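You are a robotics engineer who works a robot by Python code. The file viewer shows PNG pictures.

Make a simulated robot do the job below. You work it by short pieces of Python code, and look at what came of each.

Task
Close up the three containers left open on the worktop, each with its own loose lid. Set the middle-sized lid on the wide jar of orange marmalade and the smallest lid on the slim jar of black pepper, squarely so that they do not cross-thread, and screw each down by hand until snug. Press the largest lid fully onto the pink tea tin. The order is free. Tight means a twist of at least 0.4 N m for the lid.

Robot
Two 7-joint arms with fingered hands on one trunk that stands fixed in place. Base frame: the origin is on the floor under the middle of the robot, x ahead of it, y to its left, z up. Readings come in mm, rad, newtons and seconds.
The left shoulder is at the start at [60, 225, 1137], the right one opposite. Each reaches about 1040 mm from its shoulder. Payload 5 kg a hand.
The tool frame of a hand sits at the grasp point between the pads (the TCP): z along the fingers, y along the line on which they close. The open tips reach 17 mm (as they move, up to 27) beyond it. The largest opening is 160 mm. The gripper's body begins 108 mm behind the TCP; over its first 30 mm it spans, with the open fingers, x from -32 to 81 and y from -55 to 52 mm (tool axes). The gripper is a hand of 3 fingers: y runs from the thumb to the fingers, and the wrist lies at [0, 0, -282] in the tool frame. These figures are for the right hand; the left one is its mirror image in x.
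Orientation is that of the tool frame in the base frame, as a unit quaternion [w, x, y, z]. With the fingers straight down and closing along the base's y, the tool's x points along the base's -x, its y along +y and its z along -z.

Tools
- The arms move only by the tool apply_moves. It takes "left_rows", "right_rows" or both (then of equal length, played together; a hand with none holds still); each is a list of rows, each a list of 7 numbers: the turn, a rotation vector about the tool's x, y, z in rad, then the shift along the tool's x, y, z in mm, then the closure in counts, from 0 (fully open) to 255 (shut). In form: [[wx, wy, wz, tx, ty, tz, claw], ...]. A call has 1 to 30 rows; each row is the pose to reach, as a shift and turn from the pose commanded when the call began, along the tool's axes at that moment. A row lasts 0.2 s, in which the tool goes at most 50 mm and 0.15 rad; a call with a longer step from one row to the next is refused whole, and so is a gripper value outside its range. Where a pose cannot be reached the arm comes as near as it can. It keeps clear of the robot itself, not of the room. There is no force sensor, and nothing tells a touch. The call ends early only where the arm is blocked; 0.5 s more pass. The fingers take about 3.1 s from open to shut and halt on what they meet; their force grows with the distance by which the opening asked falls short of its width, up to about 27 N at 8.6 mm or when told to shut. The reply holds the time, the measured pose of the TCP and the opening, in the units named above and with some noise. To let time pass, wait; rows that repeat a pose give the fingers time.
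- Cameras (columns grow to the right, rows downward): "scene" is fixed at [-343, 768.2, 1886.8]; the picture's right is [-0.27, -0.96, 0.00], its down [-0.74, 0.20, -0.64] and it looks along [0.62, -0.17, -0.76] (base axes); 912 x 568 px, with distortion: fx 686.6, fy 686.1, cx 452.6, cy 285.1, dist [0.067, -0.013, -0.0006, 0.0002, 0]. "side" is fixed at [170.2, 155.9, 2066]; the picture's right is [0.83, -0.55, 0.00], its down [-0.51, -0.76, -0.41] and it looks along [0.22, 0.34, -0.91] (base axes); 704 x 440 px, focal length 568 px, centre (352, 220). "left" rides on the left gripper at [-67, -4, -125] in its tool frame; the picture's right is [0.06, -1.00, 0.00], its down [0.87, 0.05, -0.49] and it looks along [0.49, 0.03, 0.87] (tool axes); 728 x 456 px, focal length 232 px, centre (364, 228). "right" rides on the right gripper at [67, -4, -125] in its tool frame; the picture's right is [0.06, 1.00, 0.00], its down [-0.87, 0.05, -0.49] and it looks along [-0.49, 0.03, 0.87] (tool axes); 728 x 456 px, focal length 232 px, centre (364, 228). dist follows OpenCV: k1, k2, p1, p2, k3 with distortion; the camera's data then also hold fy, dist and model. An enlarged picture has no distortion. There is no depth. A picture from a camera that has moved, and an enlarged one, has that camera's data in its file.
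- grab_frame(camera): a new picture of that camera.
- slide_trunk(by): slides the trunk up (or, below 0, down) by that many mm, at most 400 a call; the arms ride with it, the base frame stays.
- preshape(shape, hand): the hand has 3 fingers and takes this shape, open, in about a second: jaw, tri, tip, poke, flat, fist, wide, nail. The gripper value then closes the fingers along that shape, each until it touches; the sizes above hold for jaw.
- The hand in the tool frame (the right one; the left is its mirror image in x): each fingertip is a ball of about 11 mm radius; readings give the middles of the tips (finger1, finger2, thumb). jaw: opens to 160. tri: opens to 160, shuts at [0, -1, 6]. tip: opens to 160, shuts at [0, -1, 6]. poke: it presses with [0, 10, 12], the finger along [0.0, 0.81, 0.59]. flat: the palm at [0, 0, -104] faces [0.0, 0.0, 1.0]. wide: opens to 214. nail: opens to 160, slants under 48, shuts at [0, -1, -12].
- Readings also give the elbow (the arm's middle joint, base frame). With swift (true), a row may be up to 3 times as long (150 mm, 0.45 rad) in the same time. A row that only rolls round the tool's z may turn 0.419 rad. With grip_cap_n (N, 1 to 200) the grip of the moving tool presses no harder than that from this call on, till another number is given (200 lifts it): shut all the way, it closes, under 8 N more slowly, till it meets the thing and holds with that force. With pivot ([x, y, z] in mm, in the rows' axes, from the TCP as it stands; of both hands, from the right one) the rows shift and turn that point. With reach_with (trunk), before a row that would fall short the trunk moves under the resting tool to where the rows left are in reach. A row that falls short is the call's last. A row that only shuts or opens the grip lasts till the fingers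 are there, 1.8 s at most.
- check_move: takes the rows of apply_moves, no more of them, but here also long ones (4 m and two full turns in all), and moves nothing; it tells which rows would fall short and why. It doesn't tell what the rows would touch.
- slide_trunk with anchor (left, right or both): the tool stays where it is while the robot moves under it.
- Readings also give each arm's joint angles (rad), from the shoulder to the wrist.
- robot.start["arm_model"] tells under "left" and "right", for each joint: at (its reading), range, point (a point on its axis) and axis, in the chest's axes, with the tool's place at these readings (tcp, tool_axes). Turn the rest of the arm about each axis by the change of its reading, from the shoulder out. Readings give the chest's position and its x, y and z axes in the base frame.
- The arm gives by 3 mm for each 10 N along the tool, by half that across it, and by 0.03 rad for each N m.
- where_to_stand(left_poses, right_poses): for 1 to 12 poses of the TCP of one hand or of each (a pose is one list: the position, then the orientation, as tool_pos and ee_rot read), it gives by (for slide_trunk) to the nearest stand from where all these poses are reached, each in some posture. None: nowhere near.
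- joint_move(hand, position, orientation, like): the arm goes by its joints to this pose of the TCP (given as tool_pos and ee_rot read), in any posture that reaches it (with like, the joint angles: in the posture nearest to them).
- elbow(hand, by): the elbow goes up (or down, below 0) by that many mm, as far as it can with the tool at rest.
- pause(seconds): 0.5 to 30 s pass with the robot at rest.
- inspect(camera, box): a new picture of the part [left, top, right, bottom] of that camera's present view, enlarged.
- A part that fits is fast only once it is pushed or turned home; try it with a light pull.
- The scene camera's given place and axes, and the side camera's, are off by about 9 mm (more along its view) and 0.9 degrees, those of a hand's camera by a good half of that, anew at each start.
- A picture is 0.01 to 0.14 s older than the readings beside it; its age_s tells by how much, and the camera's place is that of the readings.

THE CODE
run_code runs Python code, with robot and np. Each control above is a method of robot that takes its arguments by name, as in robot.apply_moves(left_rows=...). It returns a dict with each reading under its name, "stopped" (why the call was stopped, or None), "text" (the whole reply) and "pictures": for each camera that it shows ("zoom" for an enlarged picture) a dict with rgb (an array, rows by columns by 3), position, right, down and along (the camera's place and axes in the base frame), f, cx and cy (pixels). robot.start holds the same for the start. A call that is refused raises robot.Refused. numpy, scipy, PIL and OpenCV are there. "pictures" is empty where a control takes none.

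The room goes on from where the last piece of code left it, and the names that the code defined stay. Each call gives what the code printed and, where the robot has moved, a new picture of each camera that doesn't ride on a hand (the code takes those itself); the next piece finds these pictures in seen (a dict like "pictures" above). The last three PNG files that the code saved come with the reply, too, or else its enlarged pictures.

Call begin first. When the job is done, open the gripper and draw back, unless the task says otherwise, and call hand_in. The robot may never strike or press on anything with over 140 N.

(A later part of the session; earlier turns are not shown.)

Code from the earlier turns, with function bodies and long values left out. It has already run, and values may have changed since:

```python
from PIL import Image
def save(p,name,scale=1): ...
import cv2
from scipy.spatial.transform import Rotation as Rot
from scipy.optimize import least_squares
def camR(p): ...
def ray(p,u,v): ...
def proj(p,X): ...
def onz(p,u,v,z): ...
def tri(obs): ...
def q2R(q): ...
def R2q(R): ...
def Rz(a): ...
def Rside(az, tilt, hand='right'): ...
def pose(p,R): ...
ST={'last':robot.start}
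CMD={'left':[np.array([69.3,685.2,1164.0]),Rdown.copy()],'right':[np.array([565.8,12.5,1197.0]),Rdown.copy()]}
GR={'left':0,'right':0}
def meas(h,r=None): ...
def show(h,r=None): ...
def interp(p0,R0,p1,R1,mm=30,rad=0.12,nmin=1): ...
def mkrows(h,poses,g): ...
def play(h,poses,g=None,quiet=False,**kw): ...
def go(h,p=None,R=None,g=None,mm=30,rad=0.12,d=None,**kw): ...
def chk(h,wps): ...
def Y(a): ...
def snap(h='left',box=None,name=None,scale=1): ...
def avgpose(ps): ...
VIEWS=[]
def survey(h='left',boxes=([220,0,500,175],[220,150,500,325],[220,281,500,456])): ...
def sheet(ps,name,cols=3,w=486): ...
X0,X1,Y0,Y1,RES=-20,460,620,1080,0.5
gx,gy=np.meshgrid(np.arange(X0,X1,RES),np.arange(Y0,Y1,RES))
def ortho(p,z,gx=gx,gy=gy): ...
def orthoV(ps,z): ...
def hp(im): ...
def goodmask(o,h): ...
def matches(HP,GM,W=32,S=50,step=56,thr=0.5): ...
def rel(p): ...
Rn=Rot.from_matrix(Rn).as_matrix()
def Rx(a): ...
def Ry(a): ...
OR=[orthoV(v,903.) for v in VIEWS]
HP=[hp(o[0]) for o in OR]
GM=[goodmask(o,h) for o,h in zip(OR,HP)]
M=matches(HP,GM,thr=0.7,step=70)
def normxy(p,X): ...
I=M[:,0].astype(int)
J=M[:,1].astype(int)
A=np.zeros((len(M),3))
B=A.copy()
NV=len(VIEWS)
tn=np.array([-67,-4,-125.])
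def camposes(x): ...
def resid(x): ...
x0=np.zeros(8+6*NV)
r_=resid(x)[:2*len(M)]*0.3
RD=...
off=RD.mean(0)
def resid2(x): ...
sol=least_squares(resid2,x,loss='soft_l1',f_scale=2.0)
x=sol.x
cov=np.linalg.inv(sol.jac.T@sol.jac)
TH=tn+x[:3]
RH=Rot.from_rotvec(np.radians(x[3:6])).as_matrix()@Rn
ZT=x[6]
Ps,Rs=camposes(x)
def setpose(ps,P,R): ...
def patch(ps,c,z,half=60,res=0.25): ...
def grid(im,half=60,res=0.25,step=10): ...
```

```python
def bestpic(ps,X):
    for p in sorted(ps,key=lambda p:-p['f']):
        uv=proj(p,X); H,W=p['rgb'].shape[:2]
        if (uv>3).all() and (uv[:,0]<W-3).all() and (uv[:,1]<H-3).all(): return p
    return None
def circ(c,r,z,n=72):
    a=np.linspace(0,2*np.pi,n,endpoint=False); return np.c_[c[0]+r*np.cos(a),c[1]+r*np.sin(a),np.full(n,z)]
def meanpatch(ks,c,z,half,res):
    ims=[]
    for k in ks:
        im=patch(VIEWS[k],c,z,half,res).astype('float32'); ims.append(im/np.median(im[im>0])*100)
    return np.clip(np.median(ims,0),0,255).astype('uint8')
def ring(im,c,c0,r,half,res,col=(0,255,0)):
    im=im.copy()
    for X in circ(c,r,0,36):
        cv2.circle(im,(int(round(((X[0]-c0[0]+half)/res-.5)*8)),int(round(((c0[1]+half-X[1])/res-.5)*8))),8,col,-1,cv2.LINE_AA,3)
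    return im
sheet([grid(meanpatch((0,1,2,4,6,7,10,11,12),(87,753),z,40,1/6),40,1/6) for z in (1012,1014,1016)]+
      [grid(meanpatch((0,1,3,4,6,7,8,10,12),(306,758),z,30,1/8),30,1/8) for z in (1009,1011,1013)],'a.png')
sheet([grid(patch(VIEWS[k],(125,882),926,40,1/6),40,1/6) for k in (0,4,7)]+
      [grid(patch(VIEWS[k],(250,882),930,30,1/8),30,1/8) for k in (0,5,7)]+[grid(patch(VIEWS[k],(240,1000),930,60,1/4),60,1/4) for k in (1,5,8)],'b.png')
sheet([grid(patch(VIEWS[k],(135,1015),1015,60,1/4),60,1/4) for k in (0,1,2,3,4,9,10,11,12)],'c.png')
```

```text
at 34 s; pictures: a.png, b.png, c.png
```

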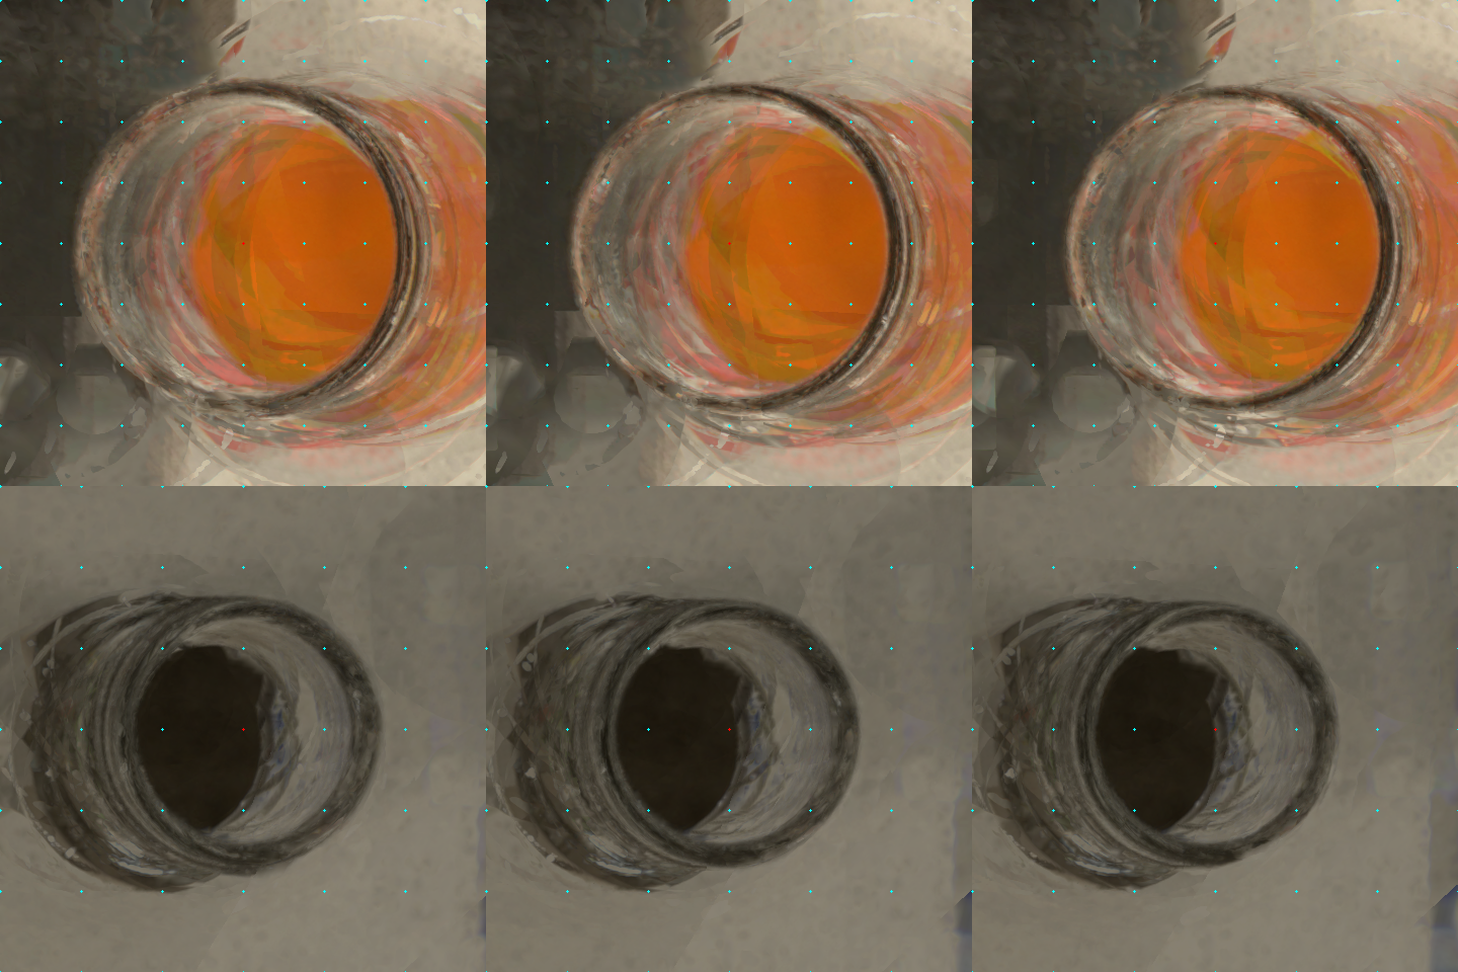

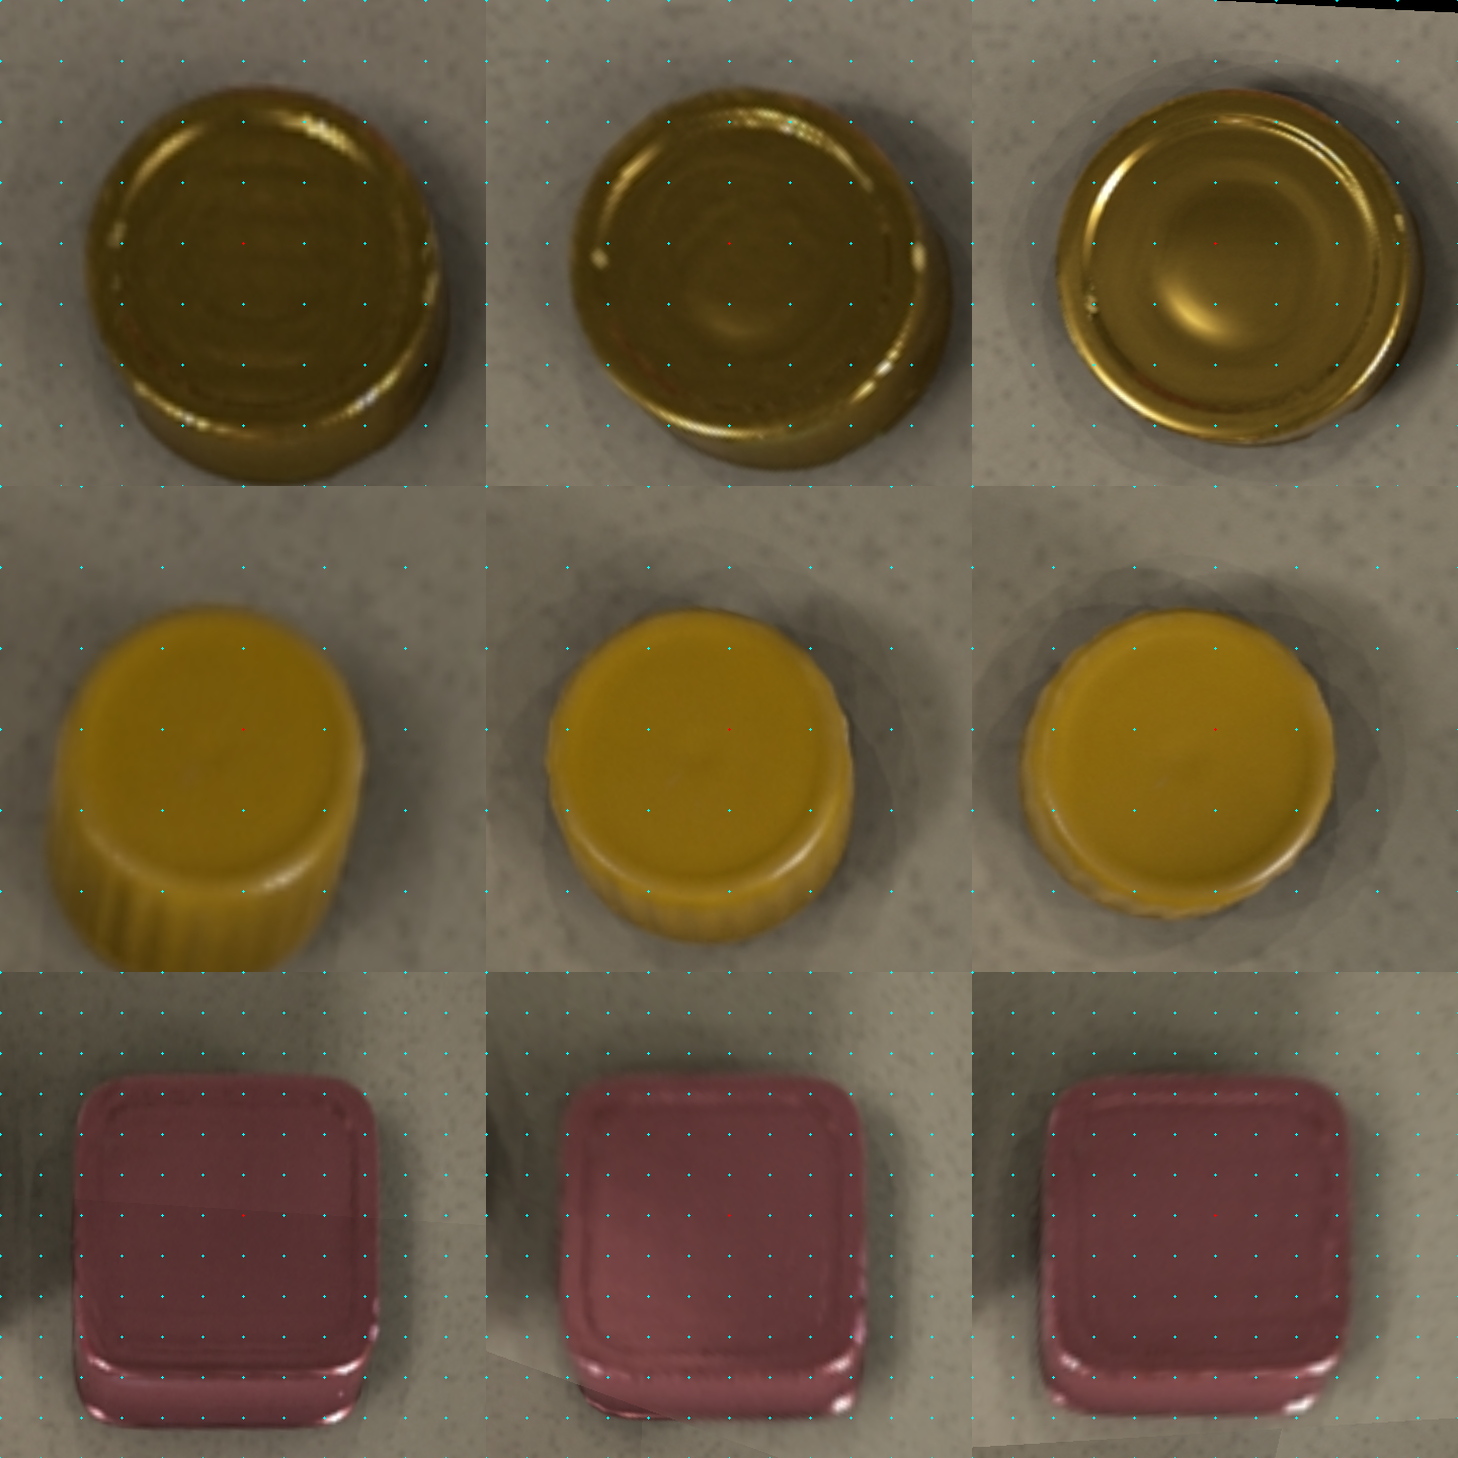

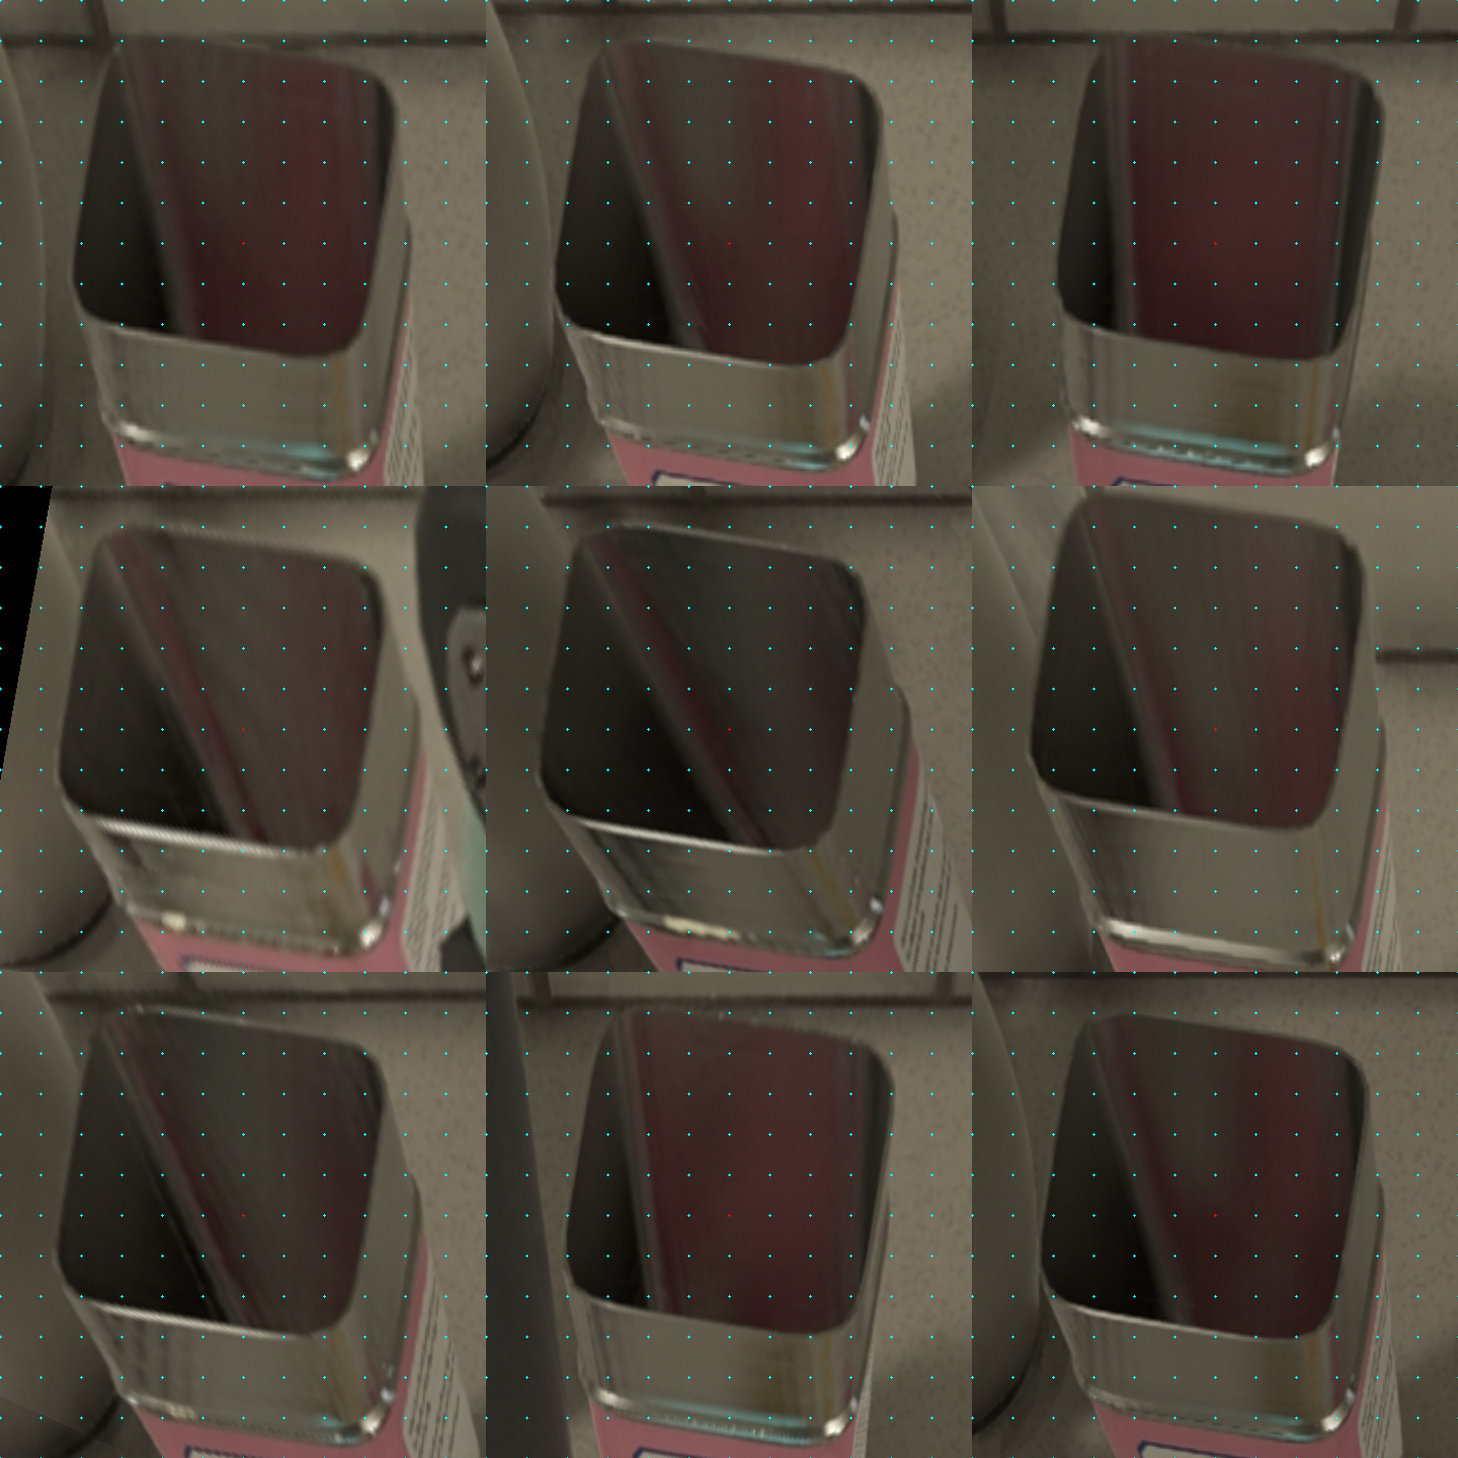

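```python
go('left',(200,720,1130),Y(-90))
TAB={}
pics=[]
for shp in ('jaw','tri','tip'):
    if shp!='jaw':
        r=robot.preshape(shape=shp,hand='left'); ST['last']=r; GR['left']=0
    TAB[shp]=[]
    for g in (60,100,130,160,190,220,255):
        r=play('left',[tuple(CMD['left'])],g,quiet=True)
        TAB[shp].append((g,r['left_opening'],np.array(r['left_fingertips']))); print(shp,g,r['left_opening'],r['left_fingertips'])
        if g in(160,):
            pics.append(snap('left')); pics.append(snap('scene',[300,250,500,450]))
    play('left',[tuple(CMD['left'])]*2,0,quiet=True)
r=robot.preshape(shape='jaw',hand='left'); ST['last']=r
sheet(pics,'a.png',cols=2,w=600)
AM=robot.start['arm_model']
def fk(h,q,chest):
    m=AM[h]; R=np.eye(3); t=np.zeros(3); pts=[]
    for i in range(7):
        a=np.array(m['axis'][i]); a=a/np.linalg.norm(a); p=np.array(m['point'][i]); pts.append(R@p+t+chest)
        Ri=Rot.from_rotvec(a*(q[i]-m['at'][i])).as_matrix(); t=t+R@(p-Ri@p); R=R@Ri
    return R@np.array(m['tcp'])+t+chest, R@np.array(m['tool_axes']).T, np.array(pts)
r=ST['last']; print(fk('left',r['left_joint angles'],np.array(r['chest position'])),r['left_tool_pos'])
for e in (0.035,0.2,0.35,0.5,0.7):
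    q=list(AM['left']['at']); q[3]=e; pts=fk('left',q,np.zeros(3))[2]; print(e,np.linalg.norm(pts[5]-pts[1]))
```

```text
["left joints allow a turn about the tool's z of: [1.396, -4.538]"]
left t 34.9 p [ 200.5  719.7 1130.6] dp [ 0.5 -0.3  0.6] dR(deg) [0.   0.   0.16] open 159.9 q [1.133, 0.009, -0.08, 1.597, -0.538, 1.433, -1.595] elb [76.1, 398.7, 1500.4] chest 1136.3 stop None
["left joints allow a turn about the tool's z of: [1.396, -4.538]"]
jaw 60 119.9 [[-14.5, 68.7, 6.8], [14.3, 69.1, 7.6], [-0.5, -70.9, 5.2]]
["left joints allow a turn about the tool's z of: [1.396, -4.538]"]
jaw 100 96.3 [[-15.1, 57.9, 5.7], [14.7, 58.1, 6.4], [0.0, -61.4, 4.8]]
["left joints allow a turn about the tool's z of: [1.396, -4.538]"]
jaw 130 75.1 [[-15.1, 48.3, 6.3], [14.4, 48.9, 6.1], [0.0, -49.5, 5.0]]
["left joints allow a turn about the tool's z of: [1.396, -4.538]"]
jaw 160 59.3 [[-14.6, 40.9, 7.1], [15.2, 40.1, 7.2], [-0.2, -42.7, 4.8]]
["left joints allow a turn about the tool's z of: [1.396, -4.538]"]
jaw 190 39.7 [[-14.8, 31.0, 5.3], [14.7, 29.5, 6.4], [0.6, -30.7, 5.1]]
["left joints allow a turn about the tool's z of: [1.396, -4.538]"]
jaw 220 20.4 [[-14.5, 20.5, 6.0], [15.2, 20.9, 5.8], [0.1, -21.3, 5.4]]
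["left joints allow a turn about the tool's z of: [1.396, -4.538]"]
jaw 255 0.1 [[-15.3, 4.7, 4.2], [14.8, 5.2, 5.0], [0.4, -5.1, 3.4]]
["left joints allow a turn about the tool's z of: [1.396, -4.538]"]
["left joints allow a turn about the tool's z of: [1.396, -4.538]"]
tri 60 120.6 [[-14.6, 70.5, 5.8], [15.1, 71.5, 6.3], [-0.1, -73.3, 4.9]]
["left joints allow a turn about the tool's z of: [1.396, -4.538]"]
tri 100 97.0 [[-15.0, 57.6, 7.4], [15.0, 58.0, 8.0], [0.4, -59.9, 5.4]]
["left joints allow a turn about the tool's z of: [1.396, -4.538]"]
tri 130 76.2 [[-15.2, 49.7, 6.0], [14.8, 49.7, 5.9], [0.7, -50.4, 5.6]]
["left joints allow a turn about the tool's z of: [1.396, -4.538]"]
tri 160 59.3 [[-14.9, 39.6, 6.8], [15.6, 40.0, 6.2], [0.5, -41.1, 4.5]]
["left joints allow a turn about the tool's z of: [1.396, -4.538]"]
tri 190 40.3 [[-15.0, 29.8, 6.2], [15.0, 29.9, 5.4], [0.0, -31.0, 3.8]]
["left joints allow a turn about the tool's z of: [1.396, -4.538]"]
tri 220 21.3 [[-15.1, 21.4, 6.9], [14.9, 21.3, 6.8], [-0.6, -23.3, 4.5]]
["left joints allow a turn about the tool's z of: [1.396, -4.538]"]
tri 255 0.0 [[-14.9, 4.9, 4.1], [15.3, 5.6, 4.2], [-0.3, -4.0, 2.2]]
["left joints allow a turn about the tool's z of: [1.396, -4.538]"]
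["left joints allow a turn about the tool's z of: [1.396, -4.538]"]
tip 60 119.8 [[-15.9, 69.2, 7.2], [14.8, 70.6, 6.8], [-0.5, -71.3, 4.7]]
["left joints allow a turn about the tool's z of: [1.396, -4.538]"]
tip 100 96.0 [[-13.9, 58.6, 6.6], [15.8, 58.2, 6.9], [0.3, -61.4, 4.8]]
["left joints allow a turn about the tool's z of: [1.396, -4.538]"]
tip 130 77.5 [[-15.9, 49.3, 6.1], [15.1, 49.0, 5.3], [0.5, -50.7, 5.0]]
["left joints allow a turn about the tool's z of: [1.396, -4.538]"]
tip 160 59.1 [[-15.2, 39.7, 6.0], [15.3, 39.9, 5.8], [-0.2, -42.4, 4.8]]
["left joints allow a turn about the tool's z of: [1.396, -4.538]"]
tip 190 40.4 [[-16.0, 29.0, 5.6], [14.2, 29.6, 6.2], [0.6, -31.0, 3.9]]
["left joints allow a turn about the tool's z of: [1.396, -4.538]"]
tip 220 22.3 [[-14.6, 20.9, 6.3], [15.5, 21.7, 6.3], [0.3, -21.6, 5.4]]
["left joints allow a turn about the tool's z of: [1.396, -4.538]"]
tip 255 0.0 [[-15.1, 7.6, 4.9], [15.3, 6.7, 5.5], [-0.8, -4.9, 2.2]]
["left joints allow a turn about the tool's z of: [1.396, -4.538]"]
(array([ 200.09,  721.34, 1129.95]), array([[-0.,  1.,  0.],
       [ 1.,  0., -0.],
       [-0.,  0., -1.]]), array([[  60.6 ,  166.7 ,  976.1 ],
       [  60.62,  225.3 , 1136.5 ],
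       [  61.15,  267.78, 1249.27],
       [  76.17,  401.21, 1499.4 ],
       [ 116.08,  513.83, 1495.93],
       [ 199.98,  722.68, 1411.65],
       [ 200.01,  722.34, 1341.65]])) [198.5, 721.1, 1129.7]
0.035 756.3109919029893
0.2 759.0669523776917
0.35 757.1095237355029
0.5 750.9126500365703
0.7 736.1198844284239
at 71 s; pictures: scene, side, a.png
```

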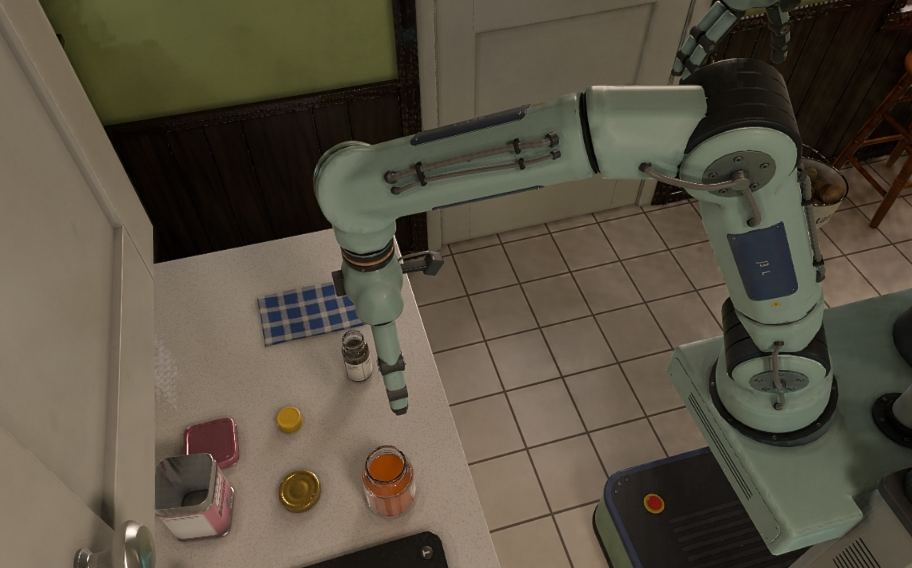

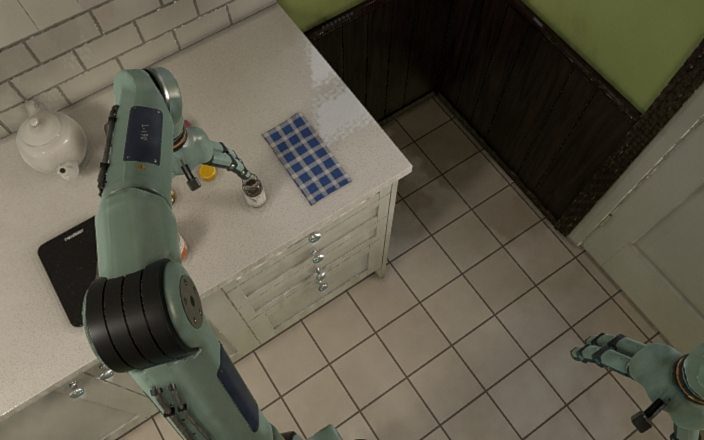

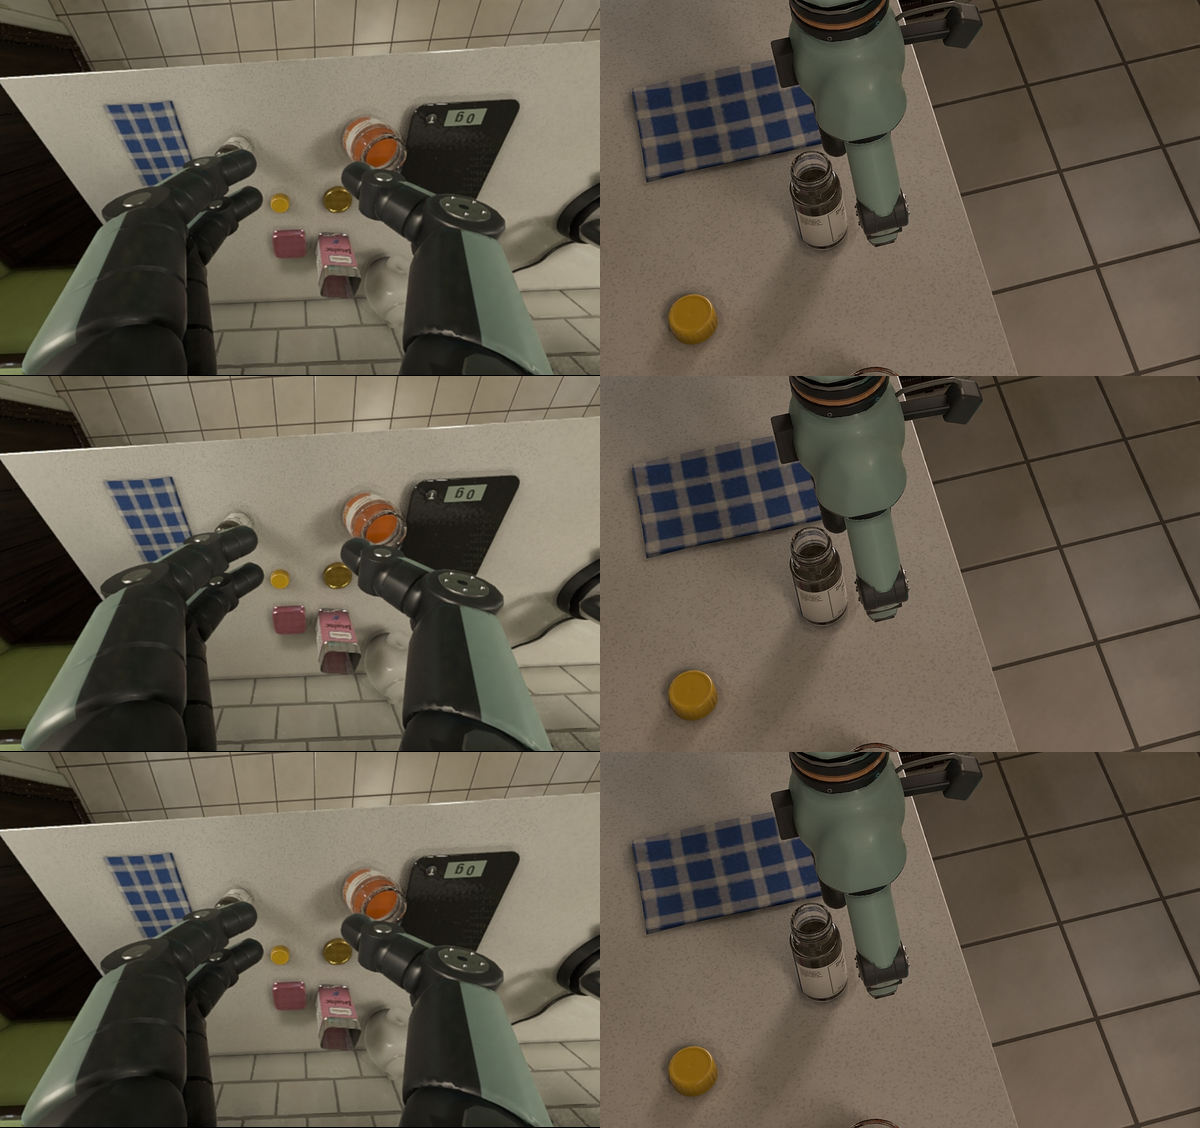

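```python
def ik(h,P,R,chest,q0,elb=None,w=0.02):
    lo,hi=np.array(AM[h]['range']).T; q0=np.clip(np.array(q0,float),lo+.06,hi-.06)
    def f(q):
        p,Rq,pts=fk(h,q,chest)
        r=np.r_[p-P,300*Rot.from_matrix(Rq@R.T).as_rotvec(),0.3*(q-q0)]
        if elb is not None: r=np.r_[r,w*(pts[3]-elb)]
        return r
    s=least_squares(f,q0,bounds=(lo+.05,hi-.05)); p,Rq,pts=fk(h,s.x,chest)
    return s.x,np.linalg.norm(p-P),np.degrees(Rot.from_matrix(Rq@R.T).magnitude()),pts
def segd(p,a,b):
    t=np.clip((p-a)@(b-a)/((b-a)@(b-a)),0,1); return np.linalg.norm(a+t*(b-a)-p)
rng=np.random.default_rng(0)
for name,P in [('pep',(305.5,757.4,955)),('marm',(89,752,955)),('W',(230,690,955))]:
  for cz in (1037,977):
    chest=np.array([0,0,cz])
    for az,tilt in ((76,8),(85,8),(95,8),(105,8)):
        R=Rside(az,tilt); T=np.array(P)-4*R[:,2]
        best=None
        for q0 in ([-1.0,1.3,-1.2,0.7,0,0.3,0],[-1.0,1.3,1.2,0.7,0,0.3,0],[-1.2,1.3,0.3,0.7,0,0.3,0],[-1.2,1.3,1.2,0.7,0,-0.3,0]):
            q,e,ea,pts=ik('right',T,R,chest,q0,elb=np.array([500,100,cz+30]))
            cl=min(segd(np.array([60,225,cz]),pts[3],pts[5]),segd(np.array([60,225,cz]),pts[1],pts[3]))
            if best is None or e+ea-cl*0.01<best[0]: best=(e+ea-cl*0.01,q,e,ea,pts,cl)
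        _,q,e,ea,pts,cl=best
        print(name,cz,az,tilt,'q',q,'err %.1f %.1f'%(e,ea),'elbow',pts[3].round(),'clear %.0f'%cl)
```

```text
pep 1037 76 8 q [-0.95  1.86  1.2   0.75  0.33 -0.46  0.08] err 0.2 0.0 elbow [ 253.  129. 1030.] clear 189
pep 1037 85 8 q [-0.91  1.85  1.17  0.7   0.34 -0.18 -0.09] err 0.2 0.0 elbow [ 266.  122. 1031.] clear 210
pep 1037 95 8 q [-0.95  1.87  1.17  0.48 -0.08  0.23  0.11] err 0.3 0.0 elbow [ 252.  130. 1025.] clear 209
pep 1037 105 8 q [-1.03  1.9   1.08  0.21  0.03  0.62 -0.11] err 14.8 1.6 elbow [ 224.  143. 1015.] clear 184
pep 977 76 8 q [-0.95  1.81  1.32  0.76  0.53 -0.49 -0.18] err 0.2 0.0 elbow [255. 128. 993.] clear 191
pep 977 85 8 q [-0.91  1.8   1.3   0.72  0.84 -0.24 -0.63] err 0.2 0.0 elbow [268. 120. 993.] clear 213
pep 977 95 8 q [-0.95  1.81  1.29  0.5  -0.61  0.27  0.55] err 0.3 0.0 elbow [255. 128. 992.] clear 212
pep 977 105 8 q [-1.05  1.81  0.98  0.21  0.04  0.64  0.  ] err 13.9 1.5 elbow [224. 144. 986.] clear 183
marm 1037 76 8 q [-1.15  1.9   1.31  0.97  0.41 -0.95  0.26] err 0.2 0.0 elbow [ 178.  161. 1029.] clear 80
marm 1037 85 8 q [-1.06  1.88  1.27  1.03  0.34 -0.72  0.18] err 0.2 0.0 elbow [ 212.  149. 1031.] clear 108
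marm 1037 95 8 q [-1.    1.87  1.24  1.01  0.27 -0.43  0.07] err 0.1 0.0 elbow [ 236.  138. 1033.] clear 136
marm 1037 105 8 q [-0.98  1.86  1.22  0.91  0.36 -0.09 -0.2 ] err 0.2 0.0 elbow [ 243.  135. 1034.] clear 158
marm 977 76 8 q [-1.15  1.85  1.39  0.98  0.5  -0.97  0.14] err 0.2 0.0 elbow [180. 160. 995.] clear 80
marm 977 85 8 q [-1.06  1.83  1.36  1.03  0.48 -0.75  0.02] err 0.2 0.0 elbow [214. 148. 995.] clear 109
marm 977 95 8 q [-1.    1.82  1.35  1.02  0.53 -0.46 -0.2 ] err 0.1 0.0 elbow [238. 137. 995.] clear 137
marm 977 105 8 q [-0.98  1.81  1.33  0.92  1.12 -0.18 -0.95] err 0.2 0.0 elbow [245. 133. 995.] clear 160
W 1037 76 8 q [-0.79  1.8   1.17  1.29  0.36 -0.9   0.3 ] err 0.1 0.0 elbow [ 307.   94. 1042.] clear 173
W 1037 85 8 q [-0.73  1.77  1.14  1.29  0.26 -0.63  0.22] err 0.1 0.0 elbow [ 327.   78. 1045.] clear 201
W 1037 95 8 q [-0.69  1.76  1.12  1.22  0.13 -0.3   0.16] err 0.0 0.0 elbow [ 339.   67. 1046.] clear 234
W 1037 105 8 q [-0.69  1.77  1.12  1.08  0.24  0.06 -0.16] err 0.0 0.0 elbow [ 339.   66. 1042.] clear 262
W 977 76 8 q [-0.79  1.77  1.3   1.3   0.49 -0.92  0.12] err 0.1 0.0 elbow [309.  92. 997.] clear 172
W 977 85 8 q [-0.73  1.75  1.28  1.29  0.47 -0.65 -0.03] err 0.0 0.0 elbow [329.  75. 998.] clear 201
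W 977 95 8 q [-0.69  1.74  1.26  1.23  0.59 -0.34 -0.33] err 0.0 0.0 elbow [341.  63. 998.] clear 234
W 977 105 8 q [-0.69  1.73  1.24  1.09 -1.14  0.14  1.15] err 0.0 0.0 elbow [ 341.   63. 1001.] clear 263
at 71 s; pictures: none, as the robot has not moved
```

```python
def play(h,poses,g=None,quiet=False,**kw):
    if g is None: g=GR[h]
    r=None
    for i in range(0,len(poses),30):
        ch=poses[i:i+30]; gg=g[i:i+30] if hasattr(g,'__len__') else g
        r=robot.apply_moves(**{h+'_rows':mkrows(h,ch,gg)},**kw); ST['last']=r
        CMD[h]=[ch[-1][0].copy(),ch[-1][1].copy()]; GR[h]=gg[-1] if hasattr(gg,'__len__') else gg
        if r['stopped']:
            print('STOPPED',r['text']); CMD[h]=list(meas(h)); raise RuntimeError('stopped')
        extra=[l for l in r['text'].split('\n') if not l.startswith(('time','left_','right_','trunk travel','chest')) and 'joints allow' not in l]
        if extra: print(extra)
    if not quiet: show(h)
    return r
r=robot.slide_trunk(by=-100,anchor='left'); ST['last']=r; print(r['text'])
CMD['right'][0]=CMD['right'][0]+[0,0,-100]; show('left');show('right')
chest=np.array(r['chest position'])
Pst=np.array([380,430,1050.]);Rst=Rside(85,8)
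q,e,ea,pts=ik('right',Pst,Rst,chest,[-0.5,1.5,1.1,1.7,0.2,-0.6,0.2],elb=np.array([600,-200,1100])); print(q,e,ea,pts[3])
r=robot.joint_move(hand='right',position=Pst.tolist(),orientation=R2q(Rst),like=q.tolist()); ST['last']=r; CMD['right']=[Pst,Rst]; print(r['text']); show('right')
for az in (78,85,92):
    R=Rside(az,8); T=np.array([305.5,757.4,958])-4*R[:,2]
    chk('right',[(T-200*R[:,2],R),(T-100*R[:,2],R),(T-30*R[:,2],R),(T,R)])
for az in (95,105,112):
    R=Rside(az,8); T=np.array([89,752,958])-4*R[:,2]
    chk('right',[(T-200*R[:,2],R),(T-100*R[:,2],R),(T-30*R[:,2],R),(T,R)])
a=snap('right',name='a.png',scale=1.5)
```

```text
time: 73.6
left_tool_pos: [198.9, 721.4, 1130.0]
left_ee_rot: [0.001, 0.706, 0.708, 0.002]
left_opening: 159.4
left_shape: jaw
left_fingertips: [[-14.4, 89.7, 5.9], [15.2, 91.1, 6.9], [0.3, -92.6, 5.3]]
left_joint angles: [1.094, -0.019, -0.084, 1.354, -0.689, 1.787, -1.744]
left_elbow: [72.0, 391.7, 1407.4]
right_tool_pos: [566.0, 12.5, 1097.1]
right_ee_rot: [-0.001, 0.001, 1.0, 0.001]
right_opening: 159.9
right_shape: jaw
right_fingertips: [[15.4, 89.6, 5.7], [-15.2, 89.9, 5.8], [-0.2, -91.2, 5.2]]
right_joint angles: [-0.422, 0.62, 0.286, 1.269, -1.011, 1.827, -1.391]
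right_elbow: [292.9, -217.4, 1366.6]
trunk travel left (down, up): [-425.0, 165.0]
chest position: [0.0, 0.5, 1036.7]
chest axes: [[1.0, 0.0, 0.0], [0.0, 1.0, -0.0001], [0.0, 0.0001, 1.0]]
left t 73.6 p [ 198.9  721.4 1130. ] dp [-1.1  1.4  0. ] dR(deg) [ 0.08 -0.24  0.16] open 159.4 q [1.094, -0.019, -0.084, 1.354, -0.689, 1.787, -1.744] elb [72.0, 391.7, 1407.4] chest 1036.7 stop None
right t 73.6 p [ 566.    12.5 1097.1] dp [0.2 0.  0.1] dR(deg) [ 0.11  0.11 -0.11] open 159.9 q [-0.422, 0.62, 0.286, 1.269, -1.011, 1.827, -1.391] elb [292.9, -217.4, 1366.6] chest 1036.7 stop None
[-0.03  1.46  1.27  1.98  0.56 -0.59 -0.1 ] 0.00999849258542728 0.0007558734691940536 [ 458.99 -187.94 1084.98]
time: 79.3
left_tool_pos: [199.1, 721.4, 1129.5]
left_ee_rot: [0.002, 0.706, 0.708, 0.001]
left_opening: 159.4
left_shape: jaw
left_fingertips: [[-14.4, 89.7, 5.9], [15.2, 91.1, 6.9], [0.3, -92.6, 5.3]]
left_joint angles: [1.096, -0.019, -0.084, 1.354, -0.688, 1.787, -1.744]
left_elbow: [73.1, 390.3, 1407.4]
right_tool_pos: [380.8, 428.7, 1049.0]
right_ee_rot: [-0.445, 0.556, 0.511, 0.482]
right_opening: 159.9
right_shape: jaw
right_fingertips: [[15.4, 89.6, 5.7], [-15.2, 89.9, 5.8], [-0.2, -91.2, 5.2]]
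right_joint angles: [-0.037, 1.45, 1.258, 1.976, 0.552, -0.578, -0.087]
right_elbow: [459.2, -190.0, 1088.1]
trunk travel left (down, up): [-425.0, 165.0]
chest position: [0.1, 0.5, 1036.5]
chest axes: [[1.0, 0.0, -0.0001], [0.0, 1.0, -0.0001], [0.0001, 0.0001, 1.0]]
right t 79.3 p [ 380.8  428.7 1049. ] dp [ 0.8 -1.3 -1. ] dR(deg) [-0.03  0.13  0.28] open 159.9 q [-0.037, 1.45, 1.258, 1.976, 0.552, -0.578, -0.087] elb [459.2, -190.0, 1088.1] chest 1036.5 stop None
every row is in reach
right fingertips at the last pose, as now bent (base frame): [[394.0, 743.0, 973.0], [394.0, 739.0, 943.0], [216.0, 778.0, 958.0]]
every row is in reach
right fingertips at the last pose, as now bent (base frame): [[395.0, 754.0, 973.0], [395.0, 750.0, 943.0], [214.0, 766.0, 958.0]]
every row is in reach
right fingertips at the last pose, as now bent (base frame): [[395.0, 765.0, 973.0], [395.0, 760.0, 943.0], [213.0, 755.0, 958.0]]
right hand would fall short: row 1, 2, 3, 4 (row 1: the arm would meet the other arm; short by 75.0 mm and 0.035 rad; another posture of the arm reaches the last pose; with reach_with the robot looks for a place from which the rows are in reach)
right fingertips at the last pose, as now bent (base frame): [[178.0, 764.0, 973.0], [179.0, 760.0, 943.0], [-3.0, 745.0, 958.0]]
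every row is in reach
right fingertips at the last pose, as now bent (base frame): [[175.0, 779.0, 973.0], [176.0, 775.0, 943.0], [0.0, 729.0, 958.0]]
every row is in reach
right fingertips at the last pose, as now bent (base frame): [[171.0, 790.0, 973.0], [172.0, 786.0, 943.0], [3.0, 718.0, 958.0]]
at 79 s; pictures: scene, side, a.png
```

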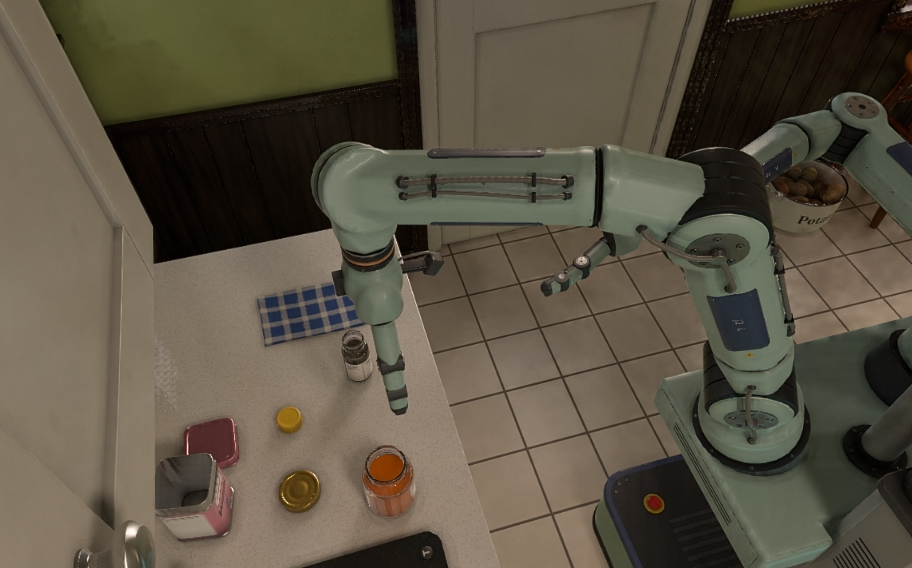

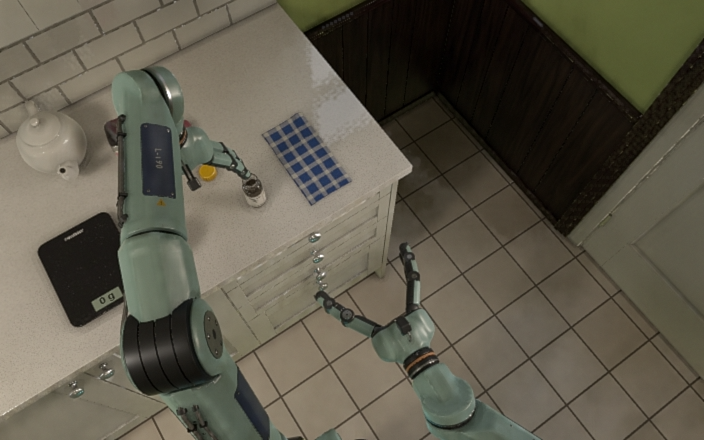

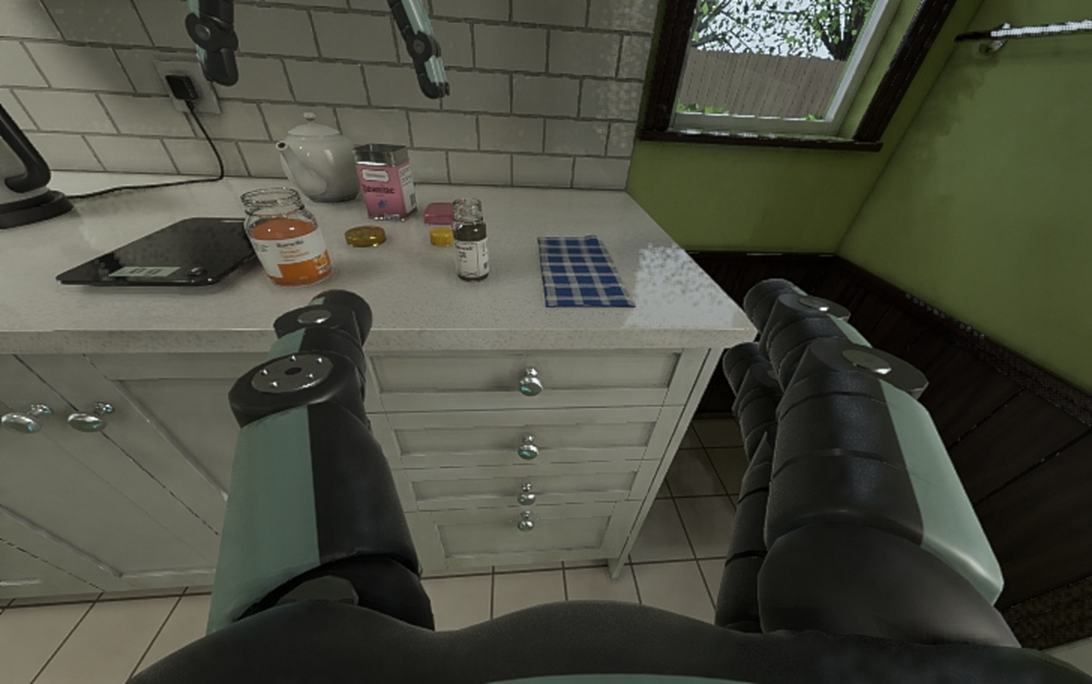

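```python
RV0=[snap('right'),snap('right',[140,90,290,200],name='a.png',scale=1.5),snap('right',[250,105,400,200],name='b.png',scale=1.5)]
```

```text
at 79 s; pictures: a.png, b.png
```

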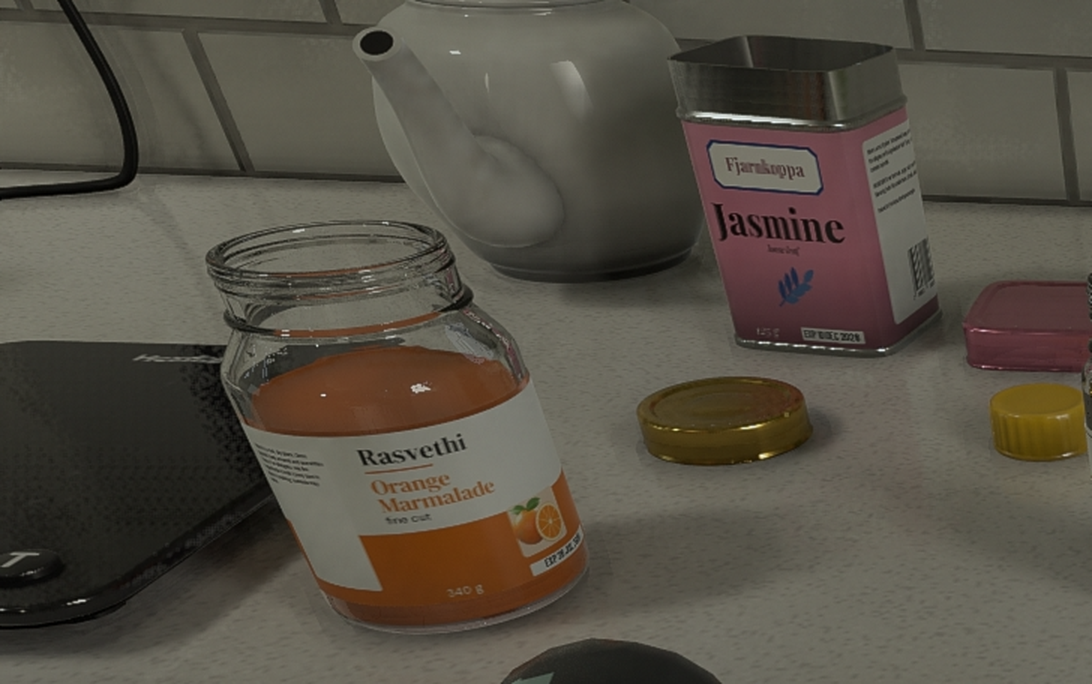

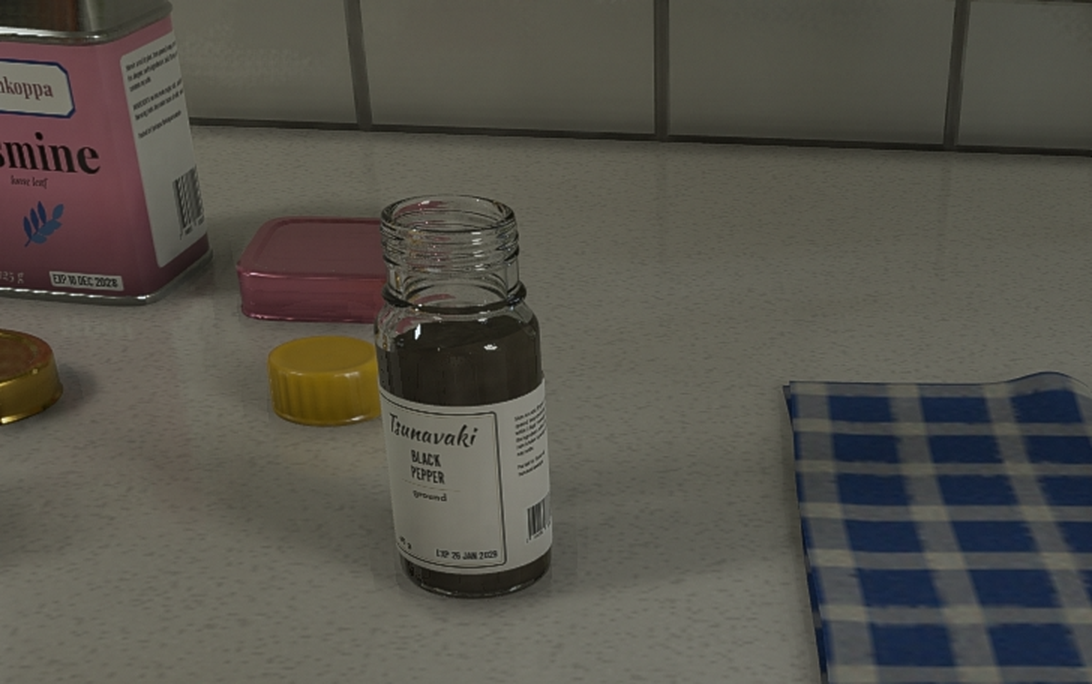

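```python
OR=[orthoV(v,ZT) for v in VIEWS]; HP=[hp(o[0]) for o in OR]
GM=[cv2.erode(cv2.morphologyEx(goodmask(o,h).astype('uint8'),cv2.MORPH_OPEN,np.ones((15,15),'uint8')),np.ones((9,9),'uint8'))>0 for o,h in zip(OR,HP)]
import warnings; warnings.filterwarnings('ignore')
stack=np.array([np.where(g,h,np.nan) for g,h in zip(GM,HP)]); REFM=np.isfinite(stack).sum(0)>=2
REF=np.nan_to_num(np.nanmedian(stack,0)).astype('float32')*REFM
Image.fromarray(np.clip(128+REF*3000,0,255).astype('uint8')[::-1]).save('c.png')
MOUNT={'left':(TH,RH)}
def localize(ps,P0=None,R0=None,z=None,S=24,W=24,step=30,thr=0.6,sp=1.0,sr=0.2,verbose=True):
    z=ZT
    if P0 is not None: setpose(ps,P0,R0)
    Pp,Rp=np.array(ps[0]['position']),Rot.from_matrix(camR(ps[0])).as_matrix()
    for it in range(2):
        o=orthoV(ps,z); h=hp(o[0]); hsv=cv2.cvtColor(o[0],cv2.COLOR_RGB2HSV); g=o[1]&(hsv[...,1]<80)&(hsv[...,2]>35)&(np.abs(h)<0.09)
        m=[]
        for r in range(W+S,gx.shape[0]-W-S,step):
            for c in range(W+S,gx.shape[1]-W-S,step):
                if g[r-W:r+W,c-W:c+W].mean()<0.999 or REFM[r-W:r+W,c-W:c+W].mean()<0.95: continue
                res=cv2.matchTemplate(REF[r-W-S:r+W+S,c-W-S:c+W+S].astype('float32'),h[r-W:r+W,c-W:c+W],cv2.TM_CCOEFF_NORMED)
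                _,mx,_,(a,b)=cv2.minMaxLoc(res)
                if mx<thr or min(a,b)<1 or max(a,b)>=2*S: continue
                da=0.5*(res[b,a-1]-res[b,a+1])/(res[b,a-1]-2*mx+res[b,a+1]); db=0.5*(res[b-1,a]-res[b+1,a])/(res[b-1,a]-2*mx+res[b+1,a])
                m.append((X0+(c-.5)*RES,Y0+(r-.5)*RES,(a+da-S)*RES,(b+db-S)*RES))
        m=np.array(m)
        if len(m)<6: print('localize: too few',len(m)); return None
        n=normxy(ps[0],np.c_[m[:,:2],np.full(len(m),z)]); tgt=m[:,:2]+m[:,2:]
        def f(x):
            R=Rot.from_rotvec(np.radians(x[3:])).as_matrix()@Rp; P=Pp+x[:3]; d=n@R.T
            X=P+d*((z-P[2])/d[:,2])[:,None]
            return np.r_[((X[:,:2]-tgt)/0.15).ravel(),x[:3]/sp,x[3:]/sr]
        s=least_squares(f,np.zeros(6),loss='soft_l1'); s=least_squares(f,s.x,loss='cauchy',f_scale=2)
        setpose(ps,Pp+s.x[:3],Rot.from_rotvec(np.radians(s.x[3:])).as_matrix()@Rp); S=6
    if verbose: print('localize n',len(m),'corr',s.x,'medres %.2f'%(np.median(abs(s.fun[:-6]))*0.15))
    return s.x
def look(h,boxes=([220,0,500,175],[220,150,500,325],[220,281,500,456]),loc=True,**kw):
    ps=[snap(h)]+[snap(h,b) for b in boxes]
    P,R=meas(h)
    for p in ps: p['meas']=(P,R)
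    if h in MOUNT:
        t,Rh=MOUNT[h]; setpose(ps,P+R@t,R@Rh)
    if loc: localize(ps,**kw)
    if h in MOUNT:
        Rt=camR(ps[0])@MOUNT[h][1].T; Pt=ps[0]['position']-Rt@MOUNT[h][0]
        for p in ps: p['tool']=(Pt,Rt)
    return ps
Rp_=Rside(82,8); Tp=np.array([305.5,757.4,956])-3*Rp_[:,2]
go('right',Tp-190*Rp_[:,2]+[0,0,20],Rp_,g=90)
go('right',Tp-90*Rp_[:,2],Rp_,mm=20)
RV1=look('right',boxes=([220,60,500,235],[60,60,340,235],[400,60,680,235]),S=60,sp=5,sr=0.6)
P,R=meas('right'); print('mount',R.T@(RV1[0]['position']-P),R.T@camR(RV1[0]))
save(RV1[0],'a.png',1.5); save(RV1[1],'b.png',1.5)
```

```text
right t 81.0 p [ 279.1  567.3 1003.1] dp [ 0.2  -0.84  0.24] dR(deg) [-0.28  0.03 -0.05] open 102.9 q [-0.401, 1.726, 1.279, 1.745, 0.468, -0.887, 0.035] elb [409.1, -20.3, 1033.2] chest 1036.5 stop None
right t 83.4 p [293.1 665.6 968.3] dp [ 0.42 -0.6  -0.64] dR(deg) [-0.27  0.05  0.18] open 101.6 q [-0.604, 1.822, 1.271, 1.321, 0.361, -0.635, -0.03] elb [359.0, 45.4, 1020.6] chest 1036.5 stop None
localize n 216 corr [-3.8   1.02  3.86  0.25  0.42 -0.19] medres 0.02
mount [  69.98   -9.14 -126.49] [[ 0.05 -0.87 -0.49]
 [ 1.    0.05  0.03]
 [-0.   -0.49  0.87]]
at 83 s; pictures: scene, side, c.png, a.png, b.png
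```

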